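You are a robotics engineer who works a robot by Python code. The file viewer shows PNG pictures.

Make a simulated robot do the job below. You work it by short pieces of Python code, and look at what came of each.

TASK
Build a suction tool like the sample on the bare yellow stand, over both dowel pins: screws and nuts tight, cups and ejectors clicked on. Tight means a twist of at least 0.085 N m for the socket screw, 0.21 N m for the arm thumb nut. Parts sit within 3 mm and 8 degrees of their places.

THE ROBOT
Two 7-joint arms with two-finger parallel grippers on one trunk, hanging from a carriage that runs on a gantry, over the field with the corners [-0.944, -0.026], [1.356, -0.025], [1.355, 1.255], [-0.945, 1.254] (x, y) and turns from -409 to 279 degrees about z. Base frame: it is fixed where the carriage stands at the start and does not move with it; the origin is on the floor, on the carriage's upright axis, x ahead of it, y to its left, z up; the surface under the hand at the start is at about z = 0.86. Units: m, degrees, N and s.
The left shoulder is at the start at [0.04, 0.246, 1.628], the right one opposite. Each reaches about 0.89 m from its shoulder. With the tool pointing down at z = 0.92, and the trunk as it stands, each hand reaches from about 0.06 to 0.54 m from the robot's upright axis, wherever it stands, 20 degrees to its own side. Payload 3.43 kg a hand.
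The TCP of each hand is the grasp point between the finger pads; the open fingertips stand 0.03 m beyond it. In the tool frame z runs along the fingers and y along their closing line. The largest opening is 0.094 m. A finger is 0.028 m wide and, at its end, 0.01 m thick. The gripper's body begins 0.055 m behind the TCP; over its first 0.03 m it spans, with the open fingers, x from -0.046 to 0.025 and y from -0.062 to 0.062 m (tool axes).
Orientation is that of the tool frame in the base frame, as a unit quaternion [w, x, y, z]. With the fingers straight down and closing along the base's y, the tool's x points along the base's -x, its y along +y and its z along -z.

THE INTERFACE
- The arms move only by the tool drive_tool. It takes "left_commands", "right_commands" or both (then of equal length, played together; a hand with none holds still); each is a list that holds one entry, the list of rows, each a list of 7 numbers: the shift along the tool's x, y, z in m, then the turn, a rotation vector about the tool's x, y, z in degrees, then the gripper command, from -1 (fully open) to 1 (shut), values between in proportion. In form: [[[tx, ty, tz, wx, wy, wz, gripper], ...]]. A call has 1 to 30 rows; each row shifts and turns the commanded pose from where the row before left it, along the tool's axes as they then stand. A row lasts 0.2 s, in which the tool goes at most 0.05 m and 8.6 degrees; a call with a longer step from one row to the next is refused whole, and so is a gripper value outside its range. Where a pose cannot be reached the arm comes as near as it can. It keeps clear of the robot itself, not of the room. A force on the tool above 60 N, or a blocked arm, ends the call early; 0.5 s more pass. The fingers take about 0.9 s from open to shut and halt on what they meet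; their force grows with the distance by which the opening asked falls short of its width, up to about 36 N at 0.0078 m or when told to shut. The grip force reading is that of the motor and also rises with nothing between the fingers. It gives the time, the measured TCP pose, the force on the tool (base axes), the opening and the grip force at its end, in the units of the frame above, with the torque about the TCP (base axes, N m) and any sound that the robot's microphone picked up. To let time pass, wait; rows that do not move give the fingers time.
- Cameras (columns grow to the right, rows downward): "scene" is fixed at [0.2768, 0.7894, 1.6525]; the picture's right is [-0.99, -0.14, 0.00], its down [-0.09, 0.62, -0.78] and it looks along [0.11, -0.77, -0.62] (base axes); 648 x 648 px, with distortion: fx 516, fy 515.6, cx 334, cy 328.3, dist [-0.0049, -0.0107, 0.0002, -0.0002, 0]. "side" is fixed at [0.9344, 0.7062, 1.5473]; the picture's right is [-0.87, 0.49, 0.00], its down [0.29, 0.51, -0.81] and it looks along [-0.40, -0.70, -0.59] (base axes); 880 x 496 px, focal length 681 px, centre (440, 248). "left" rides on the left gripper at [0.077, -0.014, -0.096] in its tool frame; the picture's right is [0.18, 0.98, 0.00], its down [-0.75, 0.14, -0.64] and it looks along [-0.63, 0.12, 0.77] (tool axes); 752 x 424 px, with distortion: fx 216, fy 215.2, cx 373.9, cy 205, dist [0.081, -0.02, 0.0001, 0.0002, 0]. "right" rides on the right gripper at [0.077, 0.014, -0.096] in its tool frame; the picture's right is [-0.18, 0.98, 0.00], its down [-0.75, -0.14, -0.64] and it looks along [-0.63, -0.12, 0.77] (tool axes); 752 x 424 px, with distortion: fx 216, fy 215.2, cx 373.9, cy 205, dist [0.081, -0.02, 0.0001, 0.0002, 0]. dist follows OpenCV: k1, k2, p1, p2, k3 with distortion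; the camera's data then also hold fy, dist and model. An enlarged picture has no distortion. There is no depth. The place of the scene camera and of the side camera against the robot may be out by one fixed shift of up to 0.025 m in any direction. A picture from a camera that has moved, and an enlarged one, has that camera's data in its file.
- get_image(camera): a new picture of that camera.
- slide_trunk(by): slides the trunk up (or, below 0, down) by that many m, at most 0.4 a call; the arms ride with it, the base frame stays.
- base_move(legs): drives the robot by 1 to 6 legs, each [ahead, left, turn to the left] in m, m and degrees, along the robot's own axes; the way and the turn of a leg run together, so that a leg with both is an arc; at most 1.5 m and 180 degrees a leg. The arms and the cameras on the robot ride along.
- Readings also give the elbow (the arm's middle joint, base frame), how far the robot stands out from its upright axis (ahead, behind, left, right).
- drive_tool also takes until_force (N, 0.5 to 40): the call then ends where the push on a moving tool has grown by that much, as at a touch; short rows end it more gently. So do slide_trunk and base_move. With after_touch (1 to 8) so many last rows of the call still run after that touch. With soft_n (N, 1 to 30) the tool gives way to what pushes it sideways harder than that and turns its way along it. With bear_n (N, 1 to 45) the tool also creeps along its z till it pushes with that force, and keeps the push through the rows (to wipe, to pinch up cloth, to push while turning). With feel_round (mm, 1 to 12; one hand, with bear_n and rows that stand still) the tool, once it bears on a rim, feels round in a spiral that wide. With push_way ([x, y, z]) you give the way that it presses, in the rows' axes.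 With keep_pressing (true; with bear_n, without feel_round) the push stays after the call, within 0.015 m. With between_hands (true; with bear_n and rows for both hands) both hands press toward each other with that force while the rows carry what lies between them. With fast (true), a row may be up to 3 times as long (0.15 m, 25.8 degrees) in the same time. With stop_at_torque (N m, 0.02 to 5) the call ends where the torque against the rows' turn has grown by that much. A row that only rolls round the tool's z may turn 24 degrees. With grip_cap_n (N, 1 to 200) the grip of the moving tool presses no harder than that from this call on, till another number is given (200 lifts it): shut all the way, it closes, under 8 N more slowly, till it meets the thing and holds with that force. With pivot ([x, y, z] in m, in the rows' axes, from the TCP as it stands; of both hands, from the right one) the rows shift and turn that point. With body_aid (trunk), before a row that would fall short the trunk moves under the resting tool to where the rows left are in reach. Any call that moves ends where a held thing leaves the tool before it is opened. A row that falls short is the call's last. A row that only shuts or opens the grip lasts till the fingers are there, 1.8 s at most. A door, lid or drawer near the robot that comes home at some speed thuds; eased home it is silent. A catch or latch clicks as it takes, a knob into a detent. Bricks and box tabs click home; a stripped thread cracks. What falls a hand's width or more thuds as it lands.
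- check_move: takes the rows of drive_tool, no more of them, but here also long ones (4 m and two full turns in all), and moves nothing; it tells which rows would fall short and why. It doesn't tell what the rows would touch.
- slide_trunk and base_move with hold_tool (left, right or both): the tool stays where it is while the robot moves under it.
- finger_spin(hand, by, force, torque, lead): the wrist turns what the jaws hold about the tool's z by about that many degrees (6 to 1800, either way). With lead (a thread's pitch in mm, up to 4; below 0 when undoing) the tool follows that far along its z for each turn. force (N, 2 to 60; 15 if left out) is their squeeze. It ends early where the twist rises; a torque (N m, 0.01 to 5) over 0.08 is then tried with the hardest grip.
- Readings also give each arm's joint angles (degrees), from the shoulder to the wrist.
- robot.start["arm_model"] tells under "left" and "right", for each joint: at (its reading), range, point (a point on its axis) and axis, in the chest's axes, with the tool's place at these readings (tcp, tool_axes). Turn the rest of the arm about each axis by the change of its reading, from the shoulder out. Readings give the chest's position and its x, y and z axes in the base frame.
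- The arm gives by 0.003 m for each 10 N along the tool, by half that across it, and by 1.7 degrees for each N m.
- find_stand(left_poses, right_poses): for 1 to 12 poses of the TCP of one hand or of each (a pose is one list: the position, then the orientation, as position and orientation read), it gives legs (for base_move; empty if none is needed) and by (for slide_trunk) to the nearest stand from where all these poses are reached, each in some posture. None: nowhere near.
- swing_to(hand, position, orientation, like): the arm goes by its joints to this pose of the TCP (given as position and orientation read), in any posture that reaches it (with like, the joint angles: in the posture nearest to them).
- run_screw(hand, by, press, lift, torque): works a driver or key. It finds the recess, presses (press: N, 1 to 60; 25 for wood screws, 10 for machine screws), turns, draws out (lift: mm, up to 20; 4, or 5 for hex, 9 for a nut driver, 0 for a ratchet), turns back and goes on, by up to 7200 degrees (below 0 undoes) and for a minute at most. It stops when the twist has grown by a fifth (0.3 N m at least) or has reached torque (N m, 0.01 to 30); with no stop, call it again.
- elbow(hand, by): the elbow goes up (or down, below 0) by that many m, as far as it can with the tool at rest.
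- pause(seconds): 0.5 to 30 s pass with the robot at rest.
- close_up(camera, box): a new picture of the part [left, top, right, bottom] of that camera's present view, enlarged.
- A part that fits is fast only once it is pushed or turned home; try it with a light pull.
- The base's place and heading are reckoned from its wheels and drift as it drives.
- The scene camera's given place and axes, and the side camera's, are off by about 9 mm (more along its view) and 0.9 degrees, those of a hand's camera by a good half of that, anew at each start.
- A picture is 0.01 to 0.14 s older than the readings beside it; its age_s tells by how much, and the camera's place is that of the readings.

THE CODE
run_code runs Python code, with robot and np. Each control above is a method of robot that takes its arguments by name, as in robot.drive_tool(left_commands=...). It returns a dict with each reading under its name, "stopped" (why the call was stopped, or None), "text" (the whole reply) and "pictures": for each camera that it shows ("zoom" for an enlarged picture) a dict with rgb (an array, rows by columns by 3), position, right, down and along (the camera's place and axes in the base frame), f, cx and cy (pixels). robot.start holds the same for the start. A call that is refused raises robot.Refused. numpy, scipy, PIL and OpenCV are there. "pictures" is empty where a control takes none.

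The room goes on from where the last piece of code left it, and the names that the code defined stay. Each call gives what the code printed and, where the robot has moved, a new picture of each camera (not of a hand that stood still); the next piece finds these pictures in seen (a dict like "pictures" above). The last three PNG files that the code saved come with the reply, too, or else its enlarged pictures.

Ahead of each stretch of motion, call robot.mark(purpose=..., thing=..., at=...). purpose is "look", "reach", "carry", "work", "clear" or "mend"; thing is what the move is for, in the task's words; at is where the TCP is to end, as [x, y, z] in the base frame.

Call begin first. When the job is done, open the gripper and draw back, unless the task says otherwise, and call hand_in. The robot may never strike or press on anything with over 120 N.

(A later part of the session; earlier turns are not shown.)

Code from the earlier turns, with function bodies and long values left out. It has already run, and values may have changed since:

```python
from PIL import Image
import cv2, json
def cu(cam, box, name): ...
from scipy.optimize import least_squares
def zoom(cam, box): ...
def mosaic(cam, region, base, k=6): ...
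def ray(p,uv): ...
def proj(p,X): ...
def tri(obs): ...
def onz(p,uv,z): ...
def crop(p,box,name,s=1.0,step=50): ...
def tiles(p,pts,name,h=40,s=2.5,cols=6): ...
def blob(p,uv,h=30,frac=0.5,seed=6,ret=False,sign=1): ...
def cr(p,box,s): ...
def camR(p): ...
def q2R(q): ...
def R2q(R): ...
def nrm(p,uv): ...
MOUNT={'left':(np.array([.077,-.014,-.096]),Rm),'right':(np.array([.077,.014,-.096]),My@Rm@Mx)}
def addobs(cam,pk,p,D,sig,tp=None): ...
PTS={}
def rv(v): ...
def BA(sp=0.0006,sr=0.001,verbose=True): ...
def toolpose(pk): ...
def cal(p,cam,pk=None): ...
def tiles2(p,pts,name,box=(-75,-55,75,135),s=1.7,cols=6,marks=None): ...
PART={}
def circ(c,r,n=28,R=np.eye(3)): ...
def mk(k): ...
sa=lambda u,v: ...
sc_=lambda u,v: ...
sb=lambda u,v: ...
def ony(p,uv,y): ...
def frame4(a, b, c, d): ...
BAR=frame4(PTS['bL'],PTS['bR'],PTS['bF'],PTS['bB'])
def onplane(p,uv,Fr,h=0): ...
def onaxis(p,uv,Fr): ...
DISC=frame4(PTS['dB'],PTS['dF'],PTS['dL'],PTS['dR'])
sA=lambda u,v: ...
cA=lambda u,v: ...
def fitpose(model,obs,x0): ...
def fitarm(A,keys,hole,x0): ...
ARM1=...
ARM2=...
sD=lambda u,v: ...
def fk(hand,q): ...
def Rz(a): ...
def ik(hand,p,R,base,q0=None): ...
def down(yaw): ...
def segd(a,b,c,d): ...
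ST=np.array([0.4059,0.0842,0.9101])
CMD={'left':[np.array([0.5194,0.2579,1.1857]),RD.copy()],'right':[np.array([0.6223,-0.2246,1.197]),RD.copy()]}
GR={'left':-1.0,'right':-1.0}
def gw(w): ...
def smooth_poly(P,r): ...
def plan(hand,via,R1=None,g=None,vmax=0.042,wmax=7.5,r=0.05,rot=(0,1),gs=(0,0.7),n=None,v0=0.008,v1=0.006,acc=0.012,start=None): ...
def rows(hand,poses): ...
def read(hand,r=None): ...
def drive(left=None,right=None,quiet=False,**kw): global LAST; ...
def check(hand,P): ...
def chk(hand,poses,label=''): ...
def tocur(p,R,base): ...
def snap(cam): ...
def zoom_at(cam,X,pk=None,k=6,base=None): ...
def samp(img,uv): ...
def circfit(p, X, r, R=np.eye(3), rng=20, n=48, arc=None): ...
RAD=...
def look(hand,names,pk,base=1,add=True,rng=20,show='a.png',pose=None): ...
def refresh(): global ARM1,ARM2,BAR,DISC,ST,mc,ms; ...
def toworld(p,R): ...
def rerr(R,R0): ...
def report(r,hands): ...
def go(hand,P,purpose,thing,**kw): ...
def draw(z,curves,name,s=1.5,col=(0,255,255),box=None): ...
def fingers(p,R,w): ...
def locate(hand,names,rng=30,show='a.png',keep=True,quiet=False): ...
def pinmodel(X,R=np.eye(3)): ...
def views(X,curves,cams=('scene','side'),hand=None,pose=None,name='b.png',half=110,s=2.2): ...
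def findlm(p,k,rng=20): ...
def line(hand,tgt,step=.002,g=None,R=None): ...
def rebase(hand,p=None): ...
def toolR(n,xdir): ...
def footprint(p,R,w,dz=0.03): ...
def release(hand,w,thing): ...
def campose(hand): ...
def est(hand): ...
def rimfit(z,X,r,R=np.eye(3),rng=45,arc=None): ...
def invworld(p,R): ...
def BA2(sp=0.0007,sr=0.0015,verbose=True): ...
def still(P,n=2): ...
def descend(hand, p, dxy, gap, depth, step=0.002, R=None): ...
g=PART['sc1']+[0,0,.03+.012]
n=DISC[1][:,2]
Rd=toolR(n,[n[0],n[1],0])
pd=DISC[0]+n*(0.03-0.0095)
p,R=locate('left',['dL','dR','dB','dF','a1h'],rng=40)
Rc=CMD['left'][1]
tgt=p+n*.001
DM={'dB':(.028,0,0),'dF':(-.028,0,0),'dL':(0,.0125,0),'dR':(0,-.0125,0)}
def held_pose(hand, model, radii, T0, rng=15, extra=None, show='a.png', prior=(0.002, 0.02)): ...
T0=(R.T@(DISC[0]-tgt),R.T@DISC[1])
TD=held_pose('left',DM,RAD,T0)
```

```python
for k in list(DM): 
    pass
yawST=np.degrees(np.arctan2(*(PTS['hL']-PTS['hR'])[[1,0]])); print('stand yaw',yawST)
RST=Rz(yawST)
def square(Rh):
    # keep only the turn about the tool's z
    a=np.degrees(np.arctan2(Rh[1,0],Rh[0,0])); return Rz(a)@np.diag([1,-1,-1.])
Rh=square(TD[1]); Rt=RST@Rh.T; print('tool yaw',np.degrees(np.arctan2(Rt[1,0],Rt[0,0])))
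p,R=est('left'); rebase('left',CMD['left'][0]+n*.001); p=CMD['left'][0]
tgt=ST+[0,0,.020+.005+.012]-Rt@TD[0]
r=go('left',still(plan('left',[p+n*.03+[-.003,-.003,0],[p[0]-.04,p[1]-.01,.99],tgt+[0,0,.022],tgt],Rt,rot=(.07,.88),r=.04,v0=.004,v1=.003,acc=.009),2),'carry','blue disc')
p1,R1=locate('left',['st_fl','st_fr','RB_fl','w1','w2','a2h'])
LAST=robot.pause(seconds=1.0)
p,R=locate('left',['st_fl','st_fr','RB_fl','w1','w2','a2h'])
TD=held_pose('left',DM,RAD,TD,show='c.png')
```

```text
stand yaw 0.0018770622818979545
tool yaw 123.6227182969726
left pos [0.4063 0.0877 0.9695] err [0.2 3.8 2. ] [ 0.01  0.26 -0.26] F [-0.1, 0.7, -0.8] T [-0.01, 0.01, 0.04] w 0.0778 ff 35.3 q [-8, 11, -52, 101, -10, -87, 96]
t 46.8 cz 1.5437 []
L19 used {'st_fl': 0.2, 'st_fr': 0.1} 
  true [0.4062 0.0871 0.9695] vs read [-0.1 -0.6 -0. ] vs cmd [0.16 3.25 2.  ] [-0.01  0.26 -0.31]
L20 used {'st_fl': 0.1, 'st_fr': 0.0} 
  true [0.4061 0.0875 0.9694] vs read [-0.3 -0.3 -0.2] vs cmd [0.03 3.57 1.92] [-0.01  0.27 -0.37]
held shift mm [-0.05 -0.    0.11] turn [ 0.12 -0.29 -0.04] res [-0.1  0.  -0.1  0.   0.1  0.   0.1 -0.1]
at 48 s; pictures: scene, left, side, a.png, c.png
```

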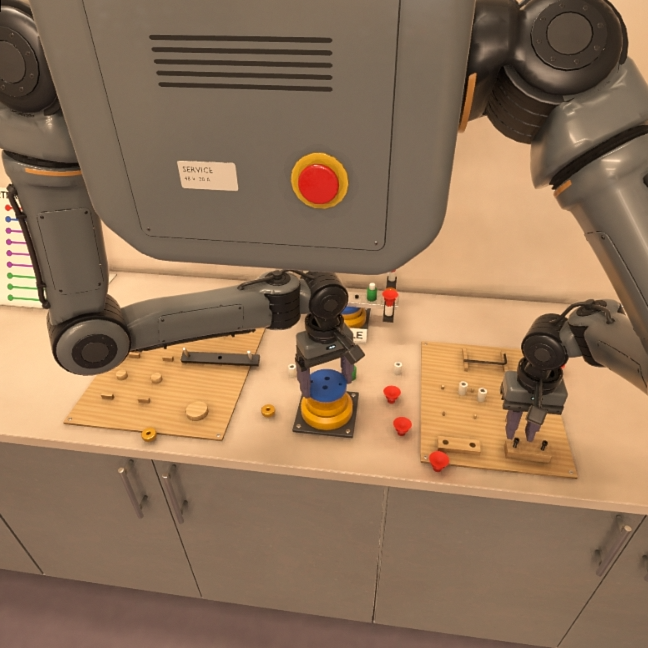

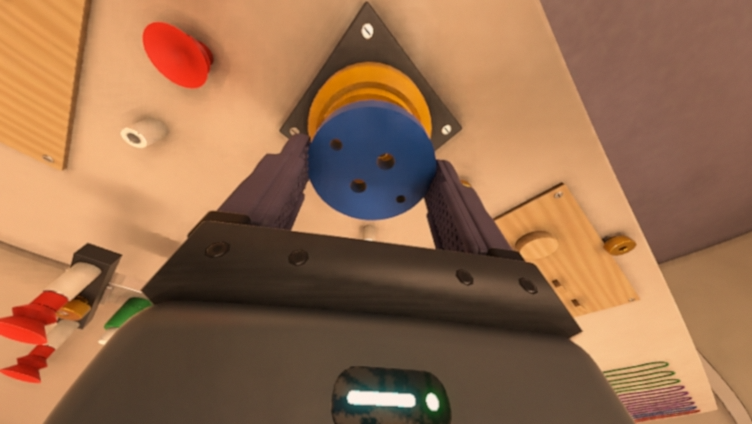

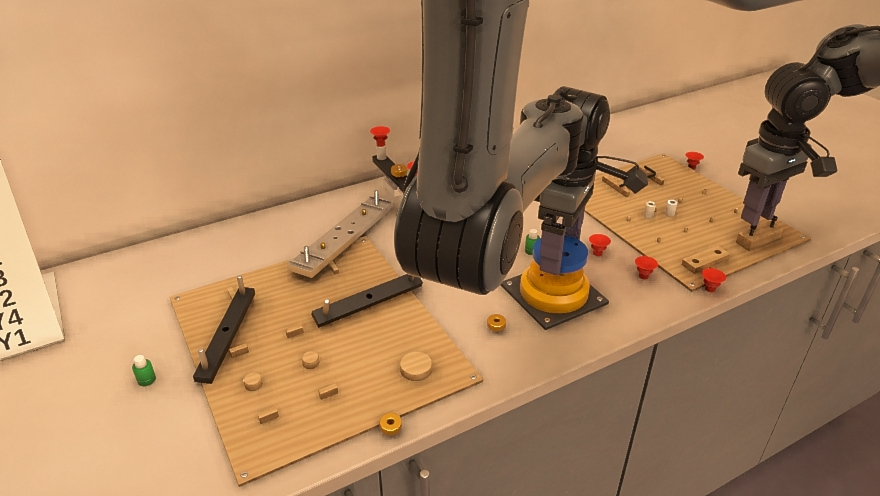

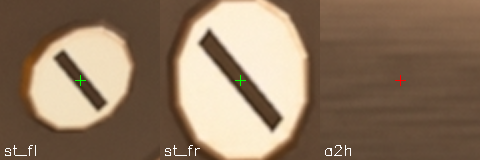

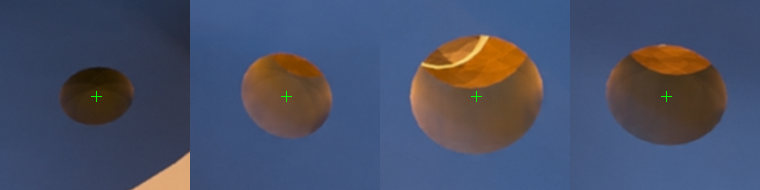

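```python
def world_pose(model,radii,W0,cams=('scene','side'),rng=8,show='b.png',prior=(.0008,.006),keys=None):
    obs=[];ims=[]
    for c in cams:
        for k,m in model.items():
            if keys and k not in keys.get(c,model): continue
            X=W0[0]+W0[1]@np.array(m); z=zoom_at(c,X); uv,ok,e=circfit(z,X,radii[k],W0[1],rng); good=ok>.85 and e<.6
            if good: obs.append((z,np.array(m),uv))
            t=cr(z,(uv[0]-35,uv[1]-35,uv[0]+35.001,uv[1]+35.001),2.4); cv2.drawMarker(t,(84,84),(0,255,0) if good else (255,0,0),0,10,1); ims.append(t[:166,:166])
    def res(x):
        return np.concatenate([(proj(z,W0[0]+x[:3]+rv(x[3:])@W0[1]@m)-uv)/.4 for z,m,uv in obs]+[x[:3]/prior[0],x[3:]/prior[1]])
    s=least_squares(res,np.zeros(6),x_scale=.001,loss='soft_l1'); print('fixed cams: shift mm',(s.x[:3]*1000).round(2),'turn',np.degrees(s.x[3:]).round(2),'res',s.fun[:-6].round(1))
    if show: Image.fromarray(np.hstack(ims)).save(show)
    return W0[0]+s.x[:3],rv(s.x[3:])@W0[1]
p,R=locate('left',['st_fl','st_fr','st_br','LB_fr','RB_bl','LB_fl'])
W0=(p+R@TD[0],R@TD[1]); print('hand cam',((W0[0]-ST)*1000).round(2),rerr(W0[1],RST))
W=world_pose(DM,RAD,W0); print('all',((W[0]-ST)*1000).round(2),rerr(W[1],RST))
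```

```text
L21 used {'st_fl': 0.4, 'st_fr': 1.0, 'LB_fr': 0.4, 'RB_bl': 0.3, 'LB_fl': 0.2} 
  true [0.4062 0.0873 0.9691] vs read [-0.2 -0.5 -0.5] vs cmd [0.14 3.39 1.62] [ 0.08  0.3  -0.36]
hand cam [ 0.05  3.38 38.51] [ 0.18  0.04 -0.32]
fixed cams: shift mm [-0.18  0.02  0.2 ] turn [0.04 0.17 0.04] res [ 0.4  0.2 -0.  -0.1 -0.3 -0.4  0.   0.2]
all [-0.12  3.4  38.71] [ 0.22  0.21 -0.27]
at 48 s; pictures: a.png, b.png
```

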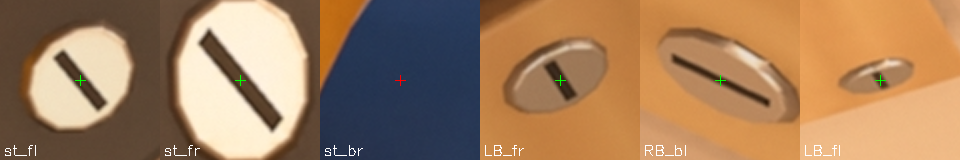

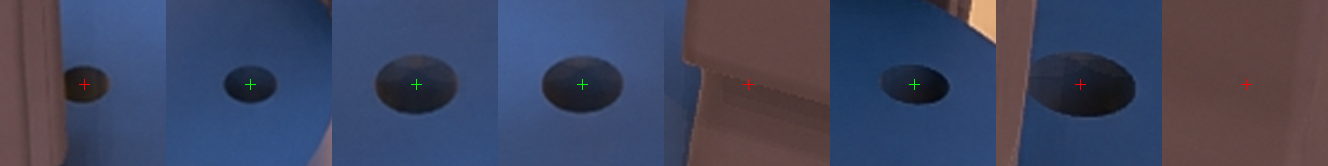

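```python
PINOFF=np.array([-.00017,-.0002,0])
rebase('left',p); d=ST+PINOFF+[0,0,.0198+.012+.002]-W[0]; Rc=Rz(.3)@CMD['left'][1]
r=go('left',still(line('left',p+d,.003,R=Rc),1),'carry','blue disc')
p,R=locate('left',['st_fl','st_fr','LB_fr','RB_bl','LB_fl'])
W0=(p+R@TD[0],R@TD[1]); print('hand cam',((W0[0]-ST)*1000).round(2),rerr(W0[1],RST))
W=world_pose(DM,RAD,W0); print('all',((W[0]-ST)*1000).round(2),rerr(W[1],RST))
```

```text
left pos [0.4065 0.0807 0.9639] err [ 0.4 -3.  -0.3] [ 0.01  0.26 -0.15] F [-0.2, 0.5, -1.2] T [0.0, 0.01, -0.01] w 0.0778 ff 36.0 q [-8, 11, -52, 100, -10, -86, 96]
t 48.9 cz 1.5437 []
L22 used {'st_fl': 0.4, 'st_fr': 0.7, 'LB_fr': 0.3, 'RB_bl': 0.4, 'LB_fl': 0.2} 
  true [0.4063 0.0818 0.9633] vs read [-0.2  1.1 -0.6] vs cmd [ 0.14 -1.89 -0.87] [ 0.09  0.29 -0.15]
hand cam [ 0.15 -2.11 32.73] [0.19 0.03 0.19]
fixed cams: shift mm [-0.26  0.11  0.27] turn [-0.03  0.06  0.05] res [ 0.4  0.1 -0.3 -0.2 -0.1  0.1 -0.1  0. ]
all [-0.1  -1.99 33.  ] [0.16 0.1  0.25]
at 49 s; pictures: scene, left, side, a.png, b.png
```

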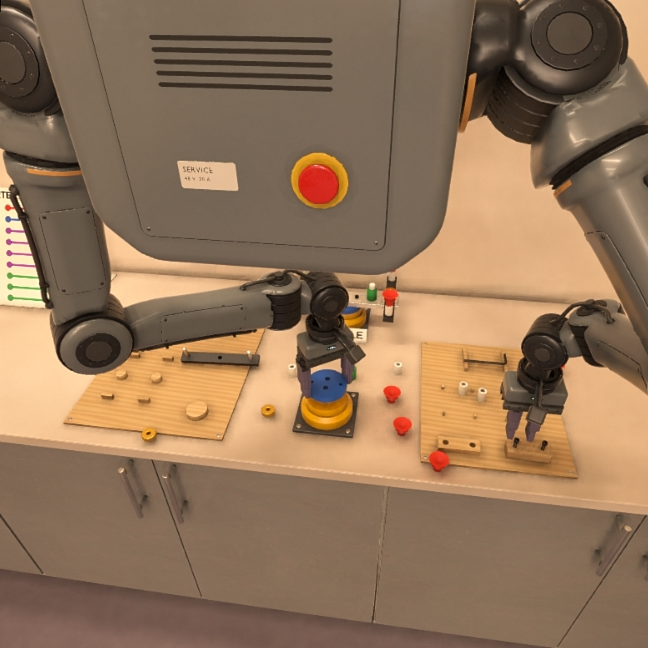

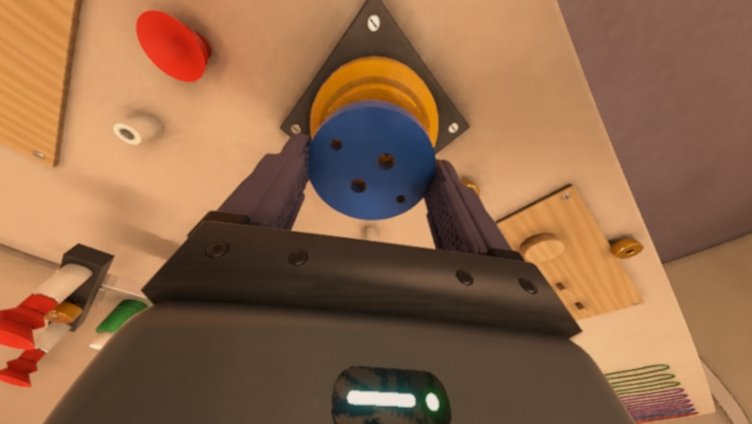

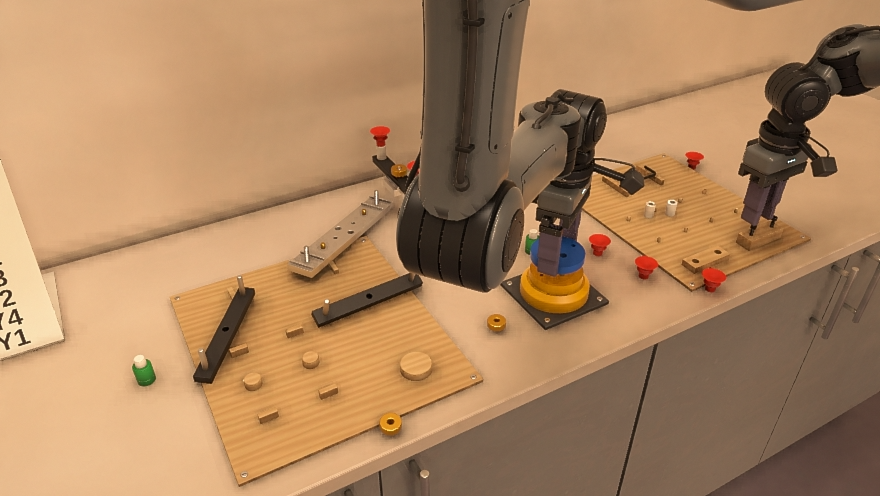

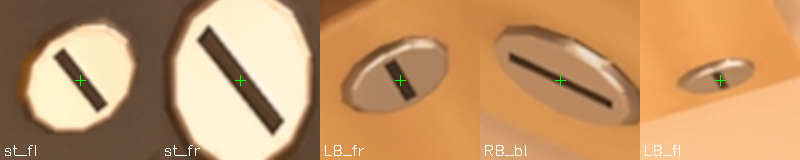

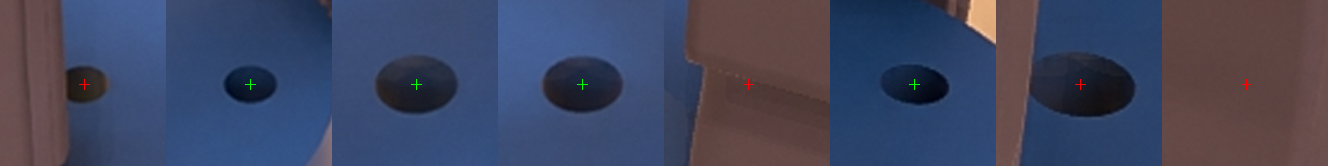

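```python
def disc_now():
    global p,R,W
    p,R=locate('left',['st_fl','st_fr','LB_fr','RB_bl'],show=None)
    W0=(p+R@TD[0],R@TD[1]); W=world_pose(DM,RAD,W0,show=None); print('all',((W[0]-ST)*1000).round(2),rerr(W[1],RST))
q0=LAST['left_joint angles']
r=drive(left=[(CMD['left'][0],CMD['left'][1],1.0)]*3); print(q0,LAST['left_joint angles'],LAST['chest position'])
disc_now()
```

```text
left pos [0.4065 0.0809 0.964 ] err [ 0.4 -2.8 -0.2] [ 0.01  0.26 -0.15] F [-1.1, 0.1, -1.7] T [0.0, 0.01, -0.01] w 0.0778 ff 35.9 q [-8, 11, -52, 100, -10, -86, 96]
t 49.6 cz 1.5437 []
[-7.9, 10.8, -51.7, 99.7, -9.9, -86.2, 96.1] [-7.9, 10.8, -51.7, 99.8, -9.8, -86.2, 96.1] [0.4132, 0.3024, 1.5437]
L23 used {'st_fl': 0.3, 'st_fr': 0.8, 'LB_fr': 0.6, 'RB_bl': 0.3} 
  true [0.4064 0.0817 0.9635] vs read [-0.1  0.9 -0.5] vs cmd [ 0.28 -1.93 -0.74] [ 0.06  0.27 -0.15]
fixed cams: shift mm [-0.16 -0.04  0.17] turn [0.04 0.18 0.08] res [ 0.6  0.2 -0.2 -0.1 -0.3 -0.4  0.   0.2]
all [ 0.14 -2.2  33.03] [0.2  0.19 0.27]
at 50 s; pictures: scene, side, 334_zoom.png, 335_zoom.png, 336_zoom.png
```

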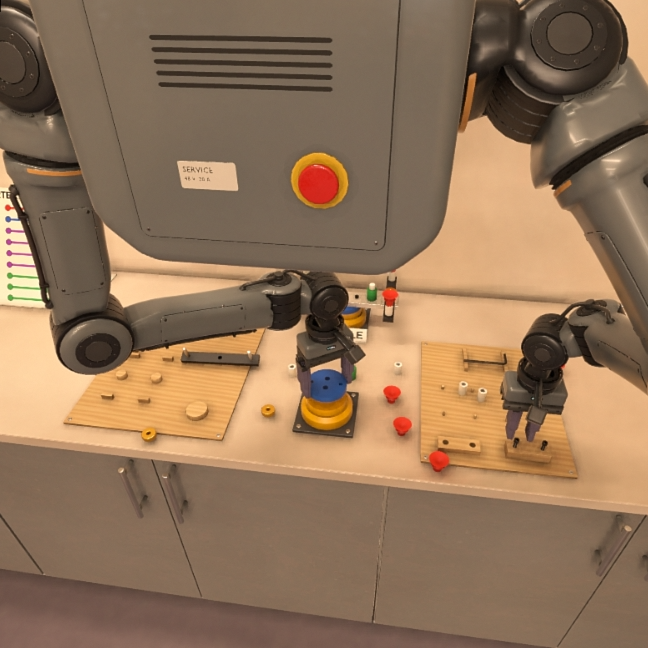

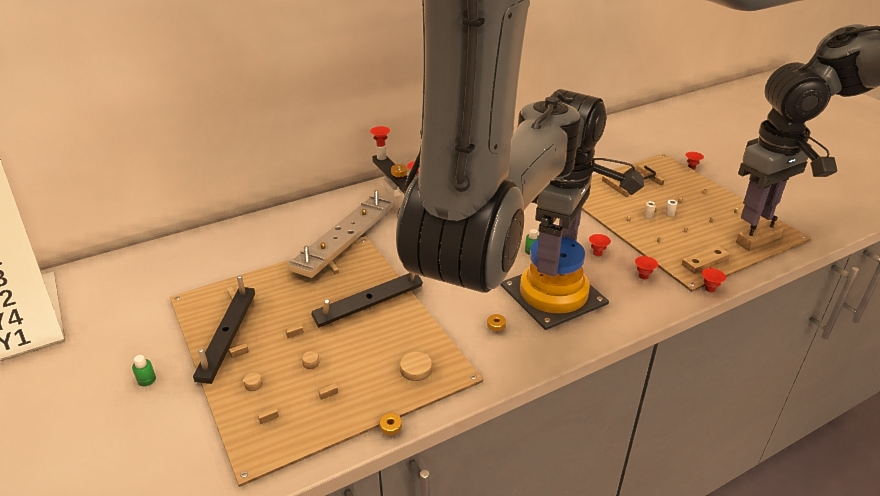

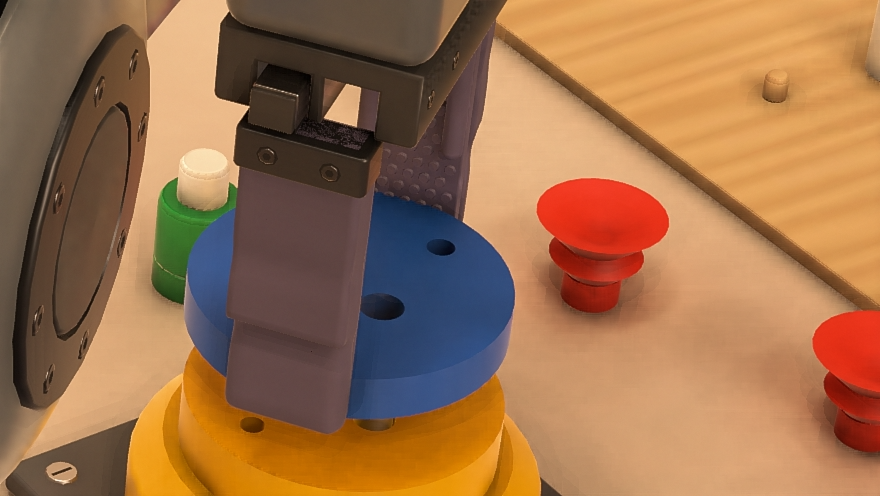

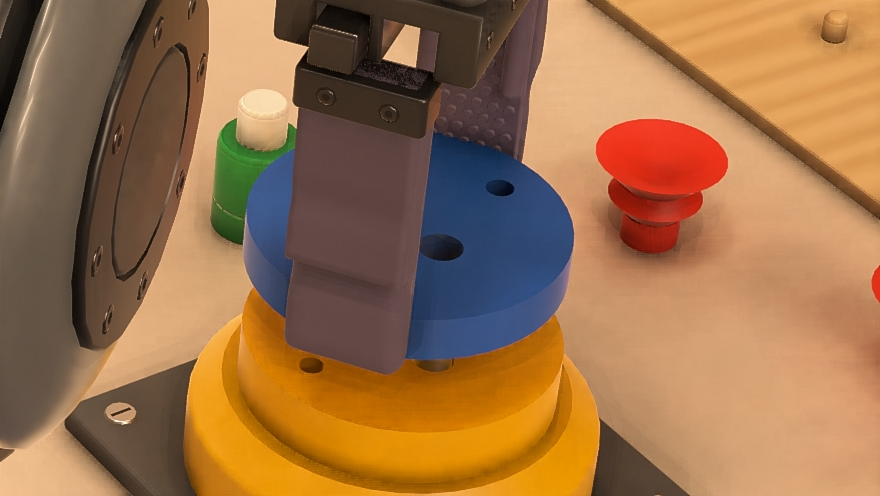

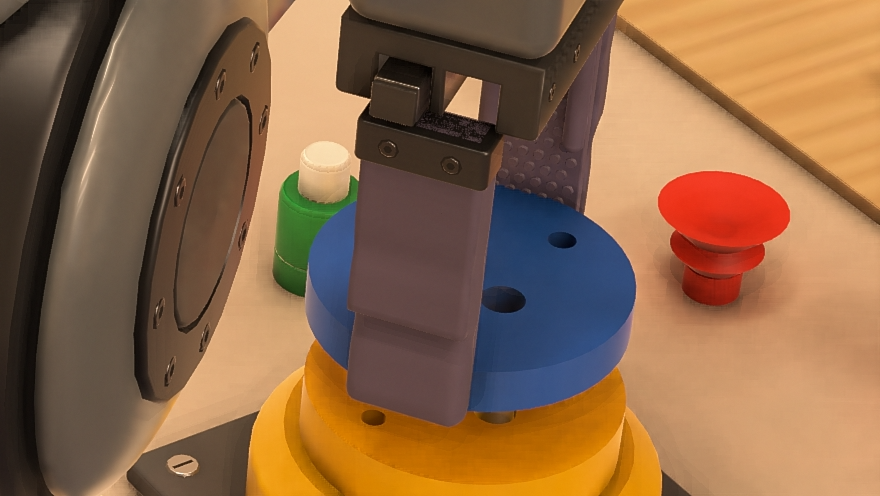

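```python
rebase('left',p)
r=go('left',line('left',p+[-.0001,.0015,0],.0005),'carry','blue disc'); print(LAST['left_joint angles'],LAST['chest position'],LAST['chest axes'])
disc_now(); Image.new('RGB',(8,8)).save('a.png')
```

```text
left pos [0.406  0.0815 0.965 ] err [-0.3 -1.8  1.5] [ 0.06  0.36 -0.15] F [0.3, 1.0, -0.6] T [0.0, 0.01, -0.02] w 0.0778 ff 35.9 q [-8, 11, -52, 100, -10, -86, 96]
t 50.5 cz 1.5437 []
[-8.0, 10.9, -51.8, 100.2, -9.8, -86.4, 96.1] [0.4132, 0.3024, 1.5437] [[-0.0011, -1.0, 0.0], [1.0, -0.0011, 0.0], [0.0, 0.0, 1.0]]
L24 used {'st_fl': 0.5, 'st_fr': 0.4, 'LB_fr': 0.7, 'RB_bl': 0.3} 
  true [0.4064 0.0824 0.965 ] vs read [ 0.5  1.  -0. ] vs cmd [ 0.15 -0.8   1.53] [ 0.09  0.34 -0.15]
fixed cams: shift mm [-0.14 -0.04 -0.02] turn [-0.02  0.    0.1 ] res [-0.2 -0.3 -0.1 -0.1  0.3  0.   0.1  0.2]
all [ 0.18 -1.49 34.37] [0.17 0.08 0.29]
at 51 s; pictures: scene, side, a.png
```

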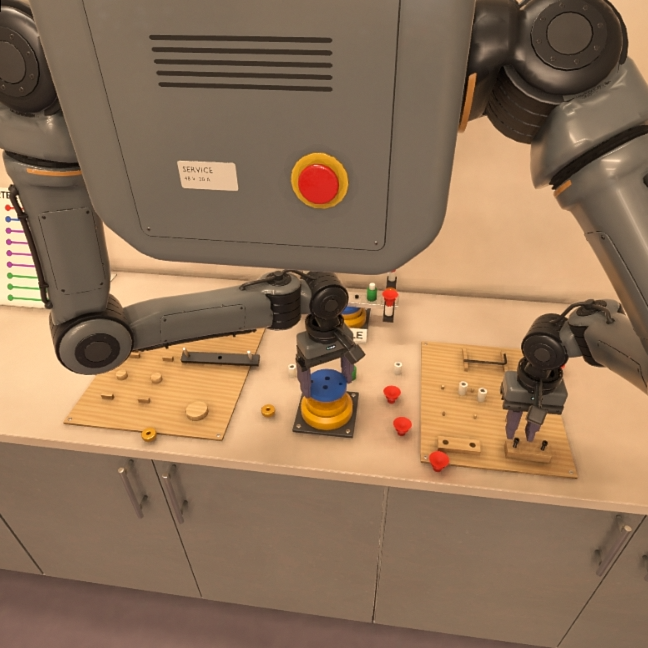

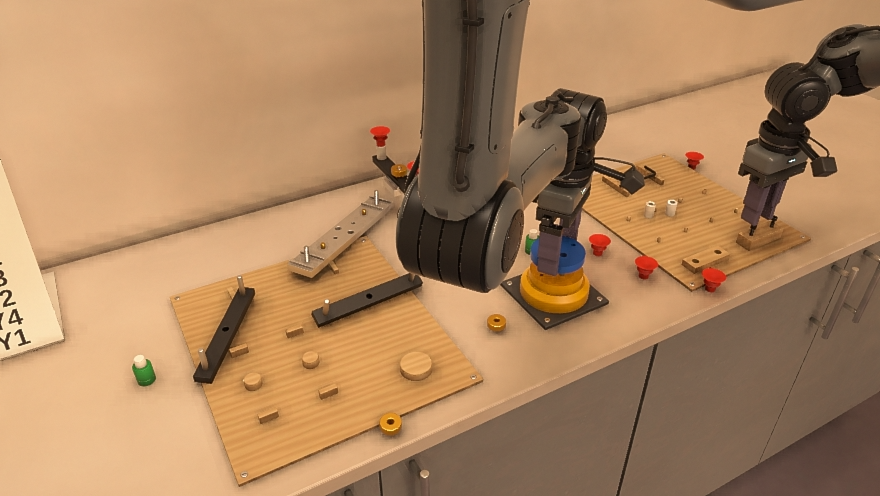

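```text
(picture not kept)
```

```python
LOG=[]
d=ST+PINOFF-W[0]
P=descend('left',p,np.array([-.0002,.0012]),.0026,.0198+.004,step=.002)
r=go('left',P,'carry','blue disc',until_force=7); print(LAST['left_joint angles'])
p,R=locate('left',['st_fl','st_fr','LB_fr','RB_bl'],show=None)
TD=held_pose('left',DM,RAD,TD,show=None)
W0=(p+R@TD[0],R@TD[1]); print('hand cam',((W0[0]-ST)*1000).round(2),rerr(W0[1],RST))
views(ST+[0,0,.01],[circ(W0[0],.04,60,W0[1])],half=150,s=2.2)
```

```text
STOPPED: stopped in row 15 (left hand): the force on the tool changed by as much as was asked; the commanded pose now lies on the row's line, as far along as the tool got
left pos [0.4055 0.0834 0.9429] err [-0.8 -0.3  4.3] [-0.05  0.15 -0.05] F [0.2, 0.0, 0.4] T [-0.1, -0.03, -0.01] w 0.0778 ff 35.7 q [-7, 11, -53, 96, -9, -83, 96]
t 54.0 cz 1.5436 ["stopped in row 15 (left hand): the force on the tool changed by as much as was asked; the commanded pose now lies on the row's line, as far along as the tool got"]
[-6.9, 10.9, -53.2, 96.0, -8.7, -82.9, 96.4]
L25 used {'st_fl': 0.8, 'st_fr': 0.7, 'LB_fr': 1.2, 'RB_bl': 0.3} 
  true [0.4056 0.0838 0.9426] vs read [ 0.1  0.5 -0.3] vs cmd [-0.63  0.21  3.95] [-0.03  0.22 -0.15]
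dL rej 0.7708333333333334 0.9605058554427913
dR rej 0.7708333333333334 1.0462548358117172
held shift mm [-0.01  0.02  0.05] turn [ 0.01  0.01 -0.01] res [ 0.  0. -0. -0.]
hand cam [-0.45 -0.08 11.9 ] [ 0.07 -0.02  0.2 ]
at 54 s; pictures: scene, left, side, b.png
```

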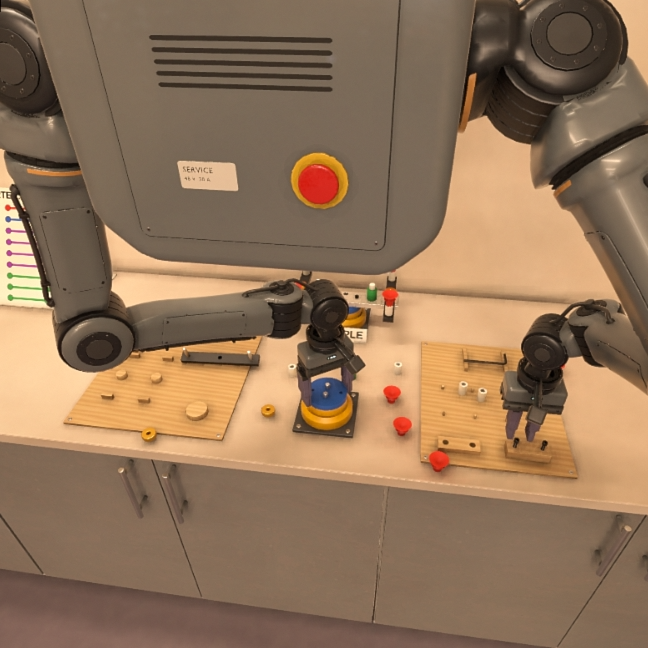

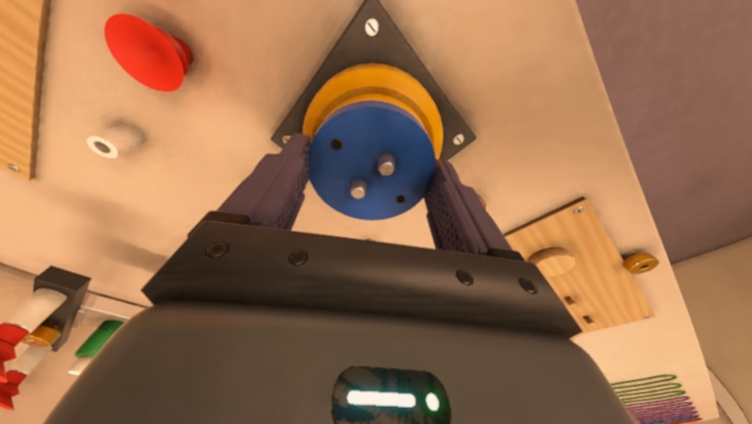

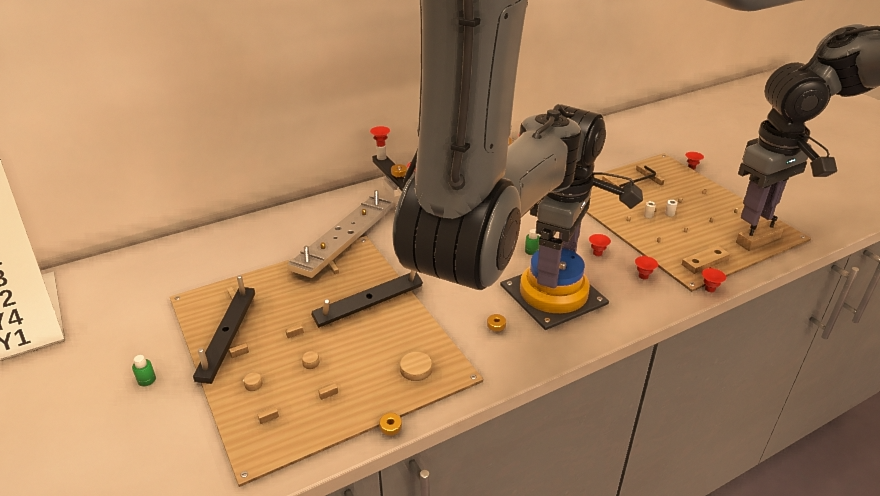

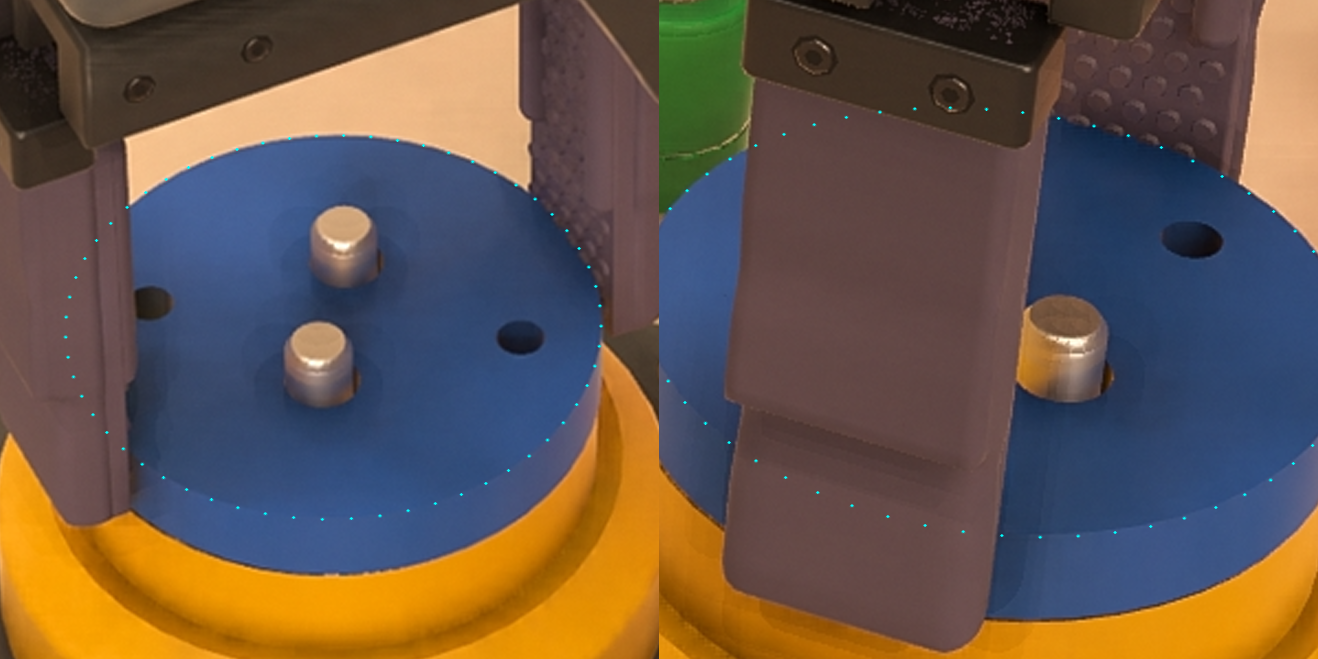

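```python
SM=(PTS['smB']+PTS['smF'])/2
def obstacles():
    O={}
    def box(n,c,h,R=np.eye(3)): O[n]=('b',np.array(c,float),np.array(h,float),R)
    def cyl(n,top,r,h): O[n]=('c',np.array(top,float)-[0,0,h/2],r,h/2)
    box('table',(.4,-.07,ST[2]-.05-.02),(1.2,.3,.02)); box('wall',(.4,-.465,1.2),(1.5,.1,.6))
    box('LB',(.76,-.006,ST[2]-.047),(.163,.188,.003)); box('RB',(.076,.009,ST[2]-.047),(.138,.173,.003))
    box('smbar',SM-[0,0,.006],(.13,.0225,.006)); cyl('smstand',SM-[0,0,.012],.06,.06); box('smsign',SM+[0,.08,-.057],(.05,.015,.018))
    for sx in(-1,1):
        box('smarm%d'%sx,SM+[sx*.108,0,.006],(.012,.0875,.006)); cyl('smnut%d'%sx,SM+[sx*.108,0,.027],.014,.015); cyl('smej%d'%sx,SM+[sx*.064,0,.041],.012,.041)
        for sy in(-1,1): cyl('smcup%d%d'%(sx,sy),SM+[sx*.108,sy*.072,.066],.018,.054)
    cyl('stand',ST+[0,0,.012],.04,.03); cyl('standlow',ST-[0,0,.018],.05,.03)
    dims={'pin':(.005,.036),'nut':(.0134,.015),'sl':(.0085,.025),'ej':(.012,.04),'cup':(.018,.028),'sc':(.005,.04)}
    for k,X in PART.items():
        if k not in GONE: cyl(k,X,*dims[k.rstrip('1234')])
    for k,F_ in(('arm1',ARM1),('arm2',ARM2)):
        if k not in GONE:
            box(k,F_[0]-F_[1][:,2]*.006,(.0875,.012,.006),F_[1])
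            for sx in(-1,1): box(k+'p%d'%sx,F_[0]+F_[1]@[sx*.072,0,.0176],(.004,.004,.0176),F_[1])
    if 'bar' not in GONE:
        box('bar',BAR[0]-BAR[1][:,2]*.006,(.13,.0225,.006),BAR[1])
        for sx in(-1,1): box('barstud%d'%sx,BAR[0]+BAR[1]@[sx*.108,0,.0135],(.004,.004,.0135),BAR[1])
    for k,v in BUILT.items():
        (box if v[0]=='b' else cyl)(k,*v[1:])
    return O
GONE={'pin1','pin2'}; BUILT={}
def sdist(P,o):
    if o[0]=='b': q=np.abs((P-o[1])@o[3])-o[2]
    else: d=P-o[1]; q=np.stack([np.hypot(d[:,0],d[:,1])-o[2],np.abs(d[:,2])-o[3]],1)
    return np.linalg.norm(np.maximum(q,0),axis=1)+np.minimum(q.max(1),0)
def boxpts(lo,hi,step=.005):
    ax=[np.linspace(a,b,max(2,int(np.ceil((b-a)/step))+1)) for a,b in zip(lo,hi)]
    return np.stack(np.meshgrid(*ax),-1).reshape(-1,3)
def handpts(w,hand):
    P=[]
    for s_ in(-1,1):
        P.append(boxpts((-.014,w/2,.014),(.014,w/2+.010,.03))*[1,s_,1]); P.append(boxpts((-.015,w/2,-.055),(.015,w/2+.018,.014),.007)*[1,s_,1])
    P.append(boxpts((-.046,-.062,-.085),(.025,.062,-.055),.015)); sy=MOUNT[hand][0][1]
    P.append(boxpts((.06,sy-.02,-.125),(.11,sy+.02,-.078),.015))
    return np.concatenate(P)
def clearance(hand,P,held=None,skip=(),w=None,top=4):
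    O={k:v for k,v in obstacles().items() if k not in skip}; best={}
    prev=(CMD[hand][0],CMD[hand][1],GR[hand])
    for i,cur in enumerate(P):
        for a in(.5,1):
            p=prev[0]+(cur[0]-prev[0])*a; R=cur[1]; ww=w if w is not None else (1-cur[2])/2*.094
            pts=handpts(ww,hand)
            if held is not None: pts=np.vstack([pts,held])
            X=p+pts@R.T
            for k,o in O.items():
                if np.linalg.norm(o[1]-p)>.45 and k not in('table','wall'): continue
                d=sdist(X,o).min()
                if k not in best or d<best[k][0]: best[k]=(d,i)
        prev=cur
    b=sorted(best.items(),key=lambda kv:kv[1][0])[:top]; print(len(P),'rows; clearance mm:',[(k,round(v[0]*1000,1),v[1]) for k,v in b]); return b[0][1][0]
rebase('left',p)
release('left',.092,'blue disc')
nb=BAR[1][:,2]; Rb_=toolR(nb,BAR[1][:,0]); pb=BAR[0]+nb*(.03-.0095)
p=CMD['left'][0]
P=plan('left',[p+[0,0,.055],[.60,.03,1.0],pb+nb*.075,pb+nb*.025],Rb_,g=gw(.066),rot=(.1,.85),gs=(.2,.7),r=.07)
if clearance('left',P,skip=['stand'])>.004:
    r=go('left',P,'reach','aluminium bar')
    p,R=locate('left',['bB','bF','bL','bR','smF','smB','LB_br'],rng=40)
```

```text
left pos [0.4056 0.0834 0.9428] err [-0.  -0.5  0.2] [-0.05  0.15 -0.15] F [-0.2, 0.0, 0.1] T [0.01, -0.02, 0.0] w 0.0917 ff 0.0 q [-7, 11, -53, 96, -9, -83, 96]
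t 54.8 cz 1.5437 []
18 rows; clearance mm: [('bar', np.float64(18.7), 17), ('standlow', np.float64(27.8), 0), ('smcup11', np.float64(28.1), 15), ('LB', np.float64(30.1), 17)]
left pos [ 0.6295 -0.2085  0.9273] err [1.3 1.1 0.8] [0.14 0.33 0.14] F [0.5, 0.7, -0.3] T [0.02, -0.03, -0.01] w 0.0669 ff 0.1 q [25, 8, -15, 51, -40, -73, -6]
t 58.9 cz 1.5449 []
L26 used {'bB': 1.0, 'bF': 0.2, 'bR': 1.0, 'LB_br': 0.7} 
  true [ 0.6299 -0.2092  0.9268] vs read [ 0.4 -0.7 -0.5] vs cmd [1.66 0.38 0.3 ] [0.11 0.34 0.16]
at 59 s; pictures: scene, left, side, a.png
```

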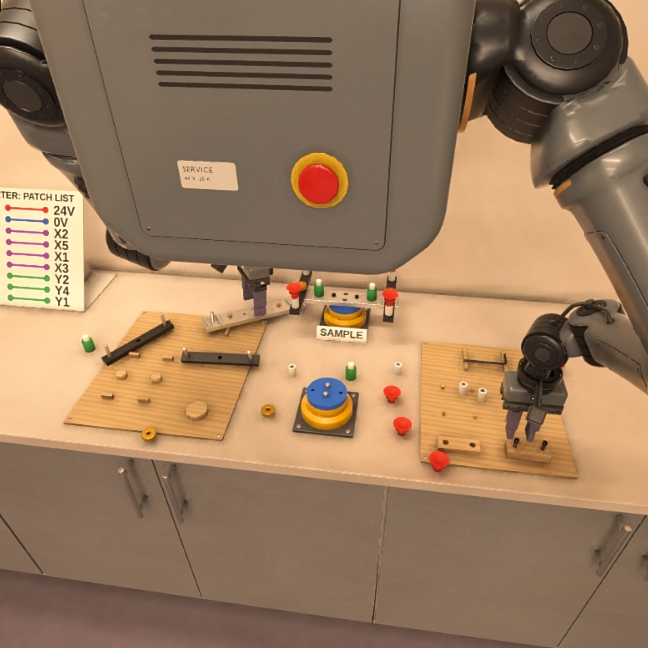

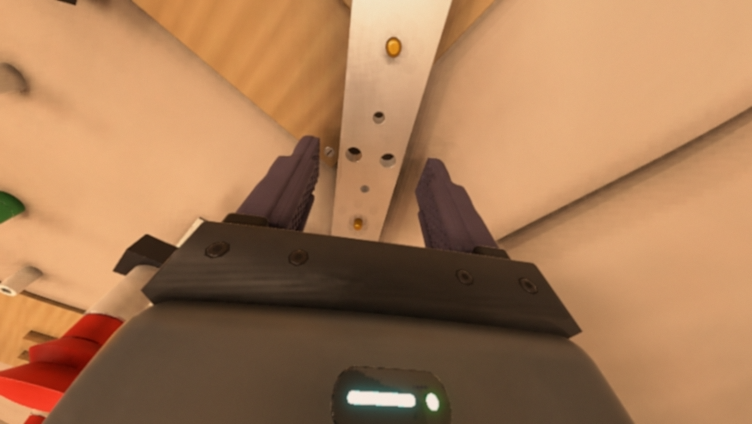

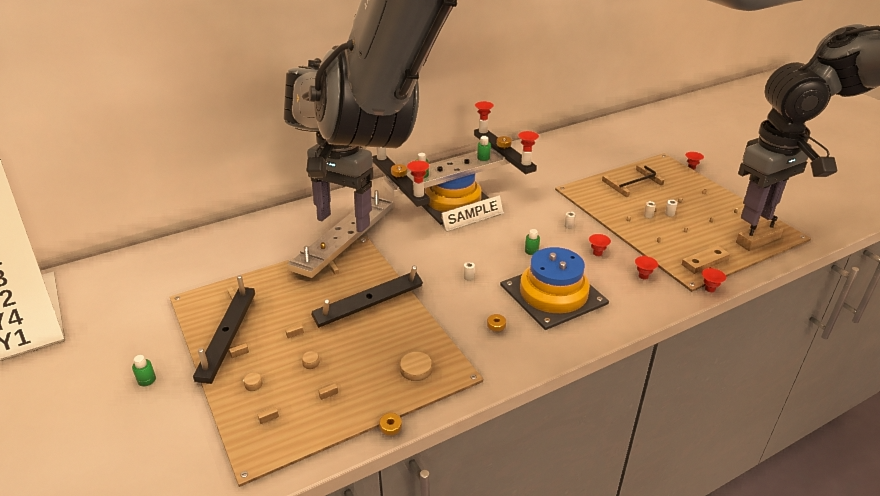

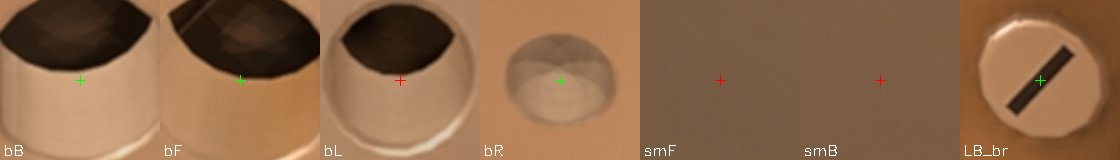

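```python
err=p-CMD['left'][0]; rebase('left',CMD['left'][0]+err*.75)
P=plan('left',[pb+nb*.012,pb],g=gw(.056),r=.006,vmax=.008,v0=.004,v1=.002,gs=(.3,1))
P+=[P[-1],(P[-1][0],P[-1][1],1.0)]
r=go('left',P,'reach','aluminium bar')
BM={'bL':(.028,0,0),'bR':(-.028,0,0),'bF':(0,.0125,0),'bB':(0,-.0125,0),'pg1':(.064,0,.009),'pg2':(-.064,0,.009)}
RAD.update(pg1=.0028,pg2=.0028)
p,R=est('left'); T0=(R.T@(BAR[0]-p),R.T@BAR[1]); print(T0[0])
TB=held_pose('left',{k:BM[k] for k in('bL','bR','bF','bB')},RAD,T0,rng=25); print(TB)
z=zoom('left',[290,0,490,260]); zc=cal(z,'left',(np.zeros(3),np.eye(3)))
def barmodel(F_):
    x=np.linspace(-.13,.13,53); out=[F_[0]+np.stack([x,0*x+s_*.0225,0*x],1)@F_[1].T for s_ in(-1,1)]
    out+=[circ(F_[0]+F_[1]@np.array(m),RAD[k],20,F_[1]) for k,m in BM.items()]
    return out
t=draw(zc,barmodel(TB),'b.png',s=2)
```

```text
left pos [ 0.6287 -0.2091  0.9008] err [-1.1 -0.6 -0.8] [0.14 0.33 0.14] F [0.1, 0.1, -0.1] T [0.0, 0.0, 0.01] w 0.0461 ff 35.9 q [27, 8, -19, 44, -35, -67, -9]
t 60.8 cz 1.5449 []
[ 0.00193223 -0.00012776  0.02008624]
bL rej 1.0 1.00252801769309
held shift mm [-0.26  0.03 -1.07] turn [-0.35  1.01 -0.33] res [-0.1  0.1  0.2  0.  -0.1 -0.1]
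(array([ 1.67490009e-03, -9.44032305e-05,  1.90114361e-02]), array([[ 0.99985896, -0.00474308, -0.01611069],
       [-0.00492352, -0.99992539, -0.01117882],
       [-0.01605647,  0.01125657, -0.99980772]]))
at 61 s; pictures: scene, left, side, a.png, b.png
```

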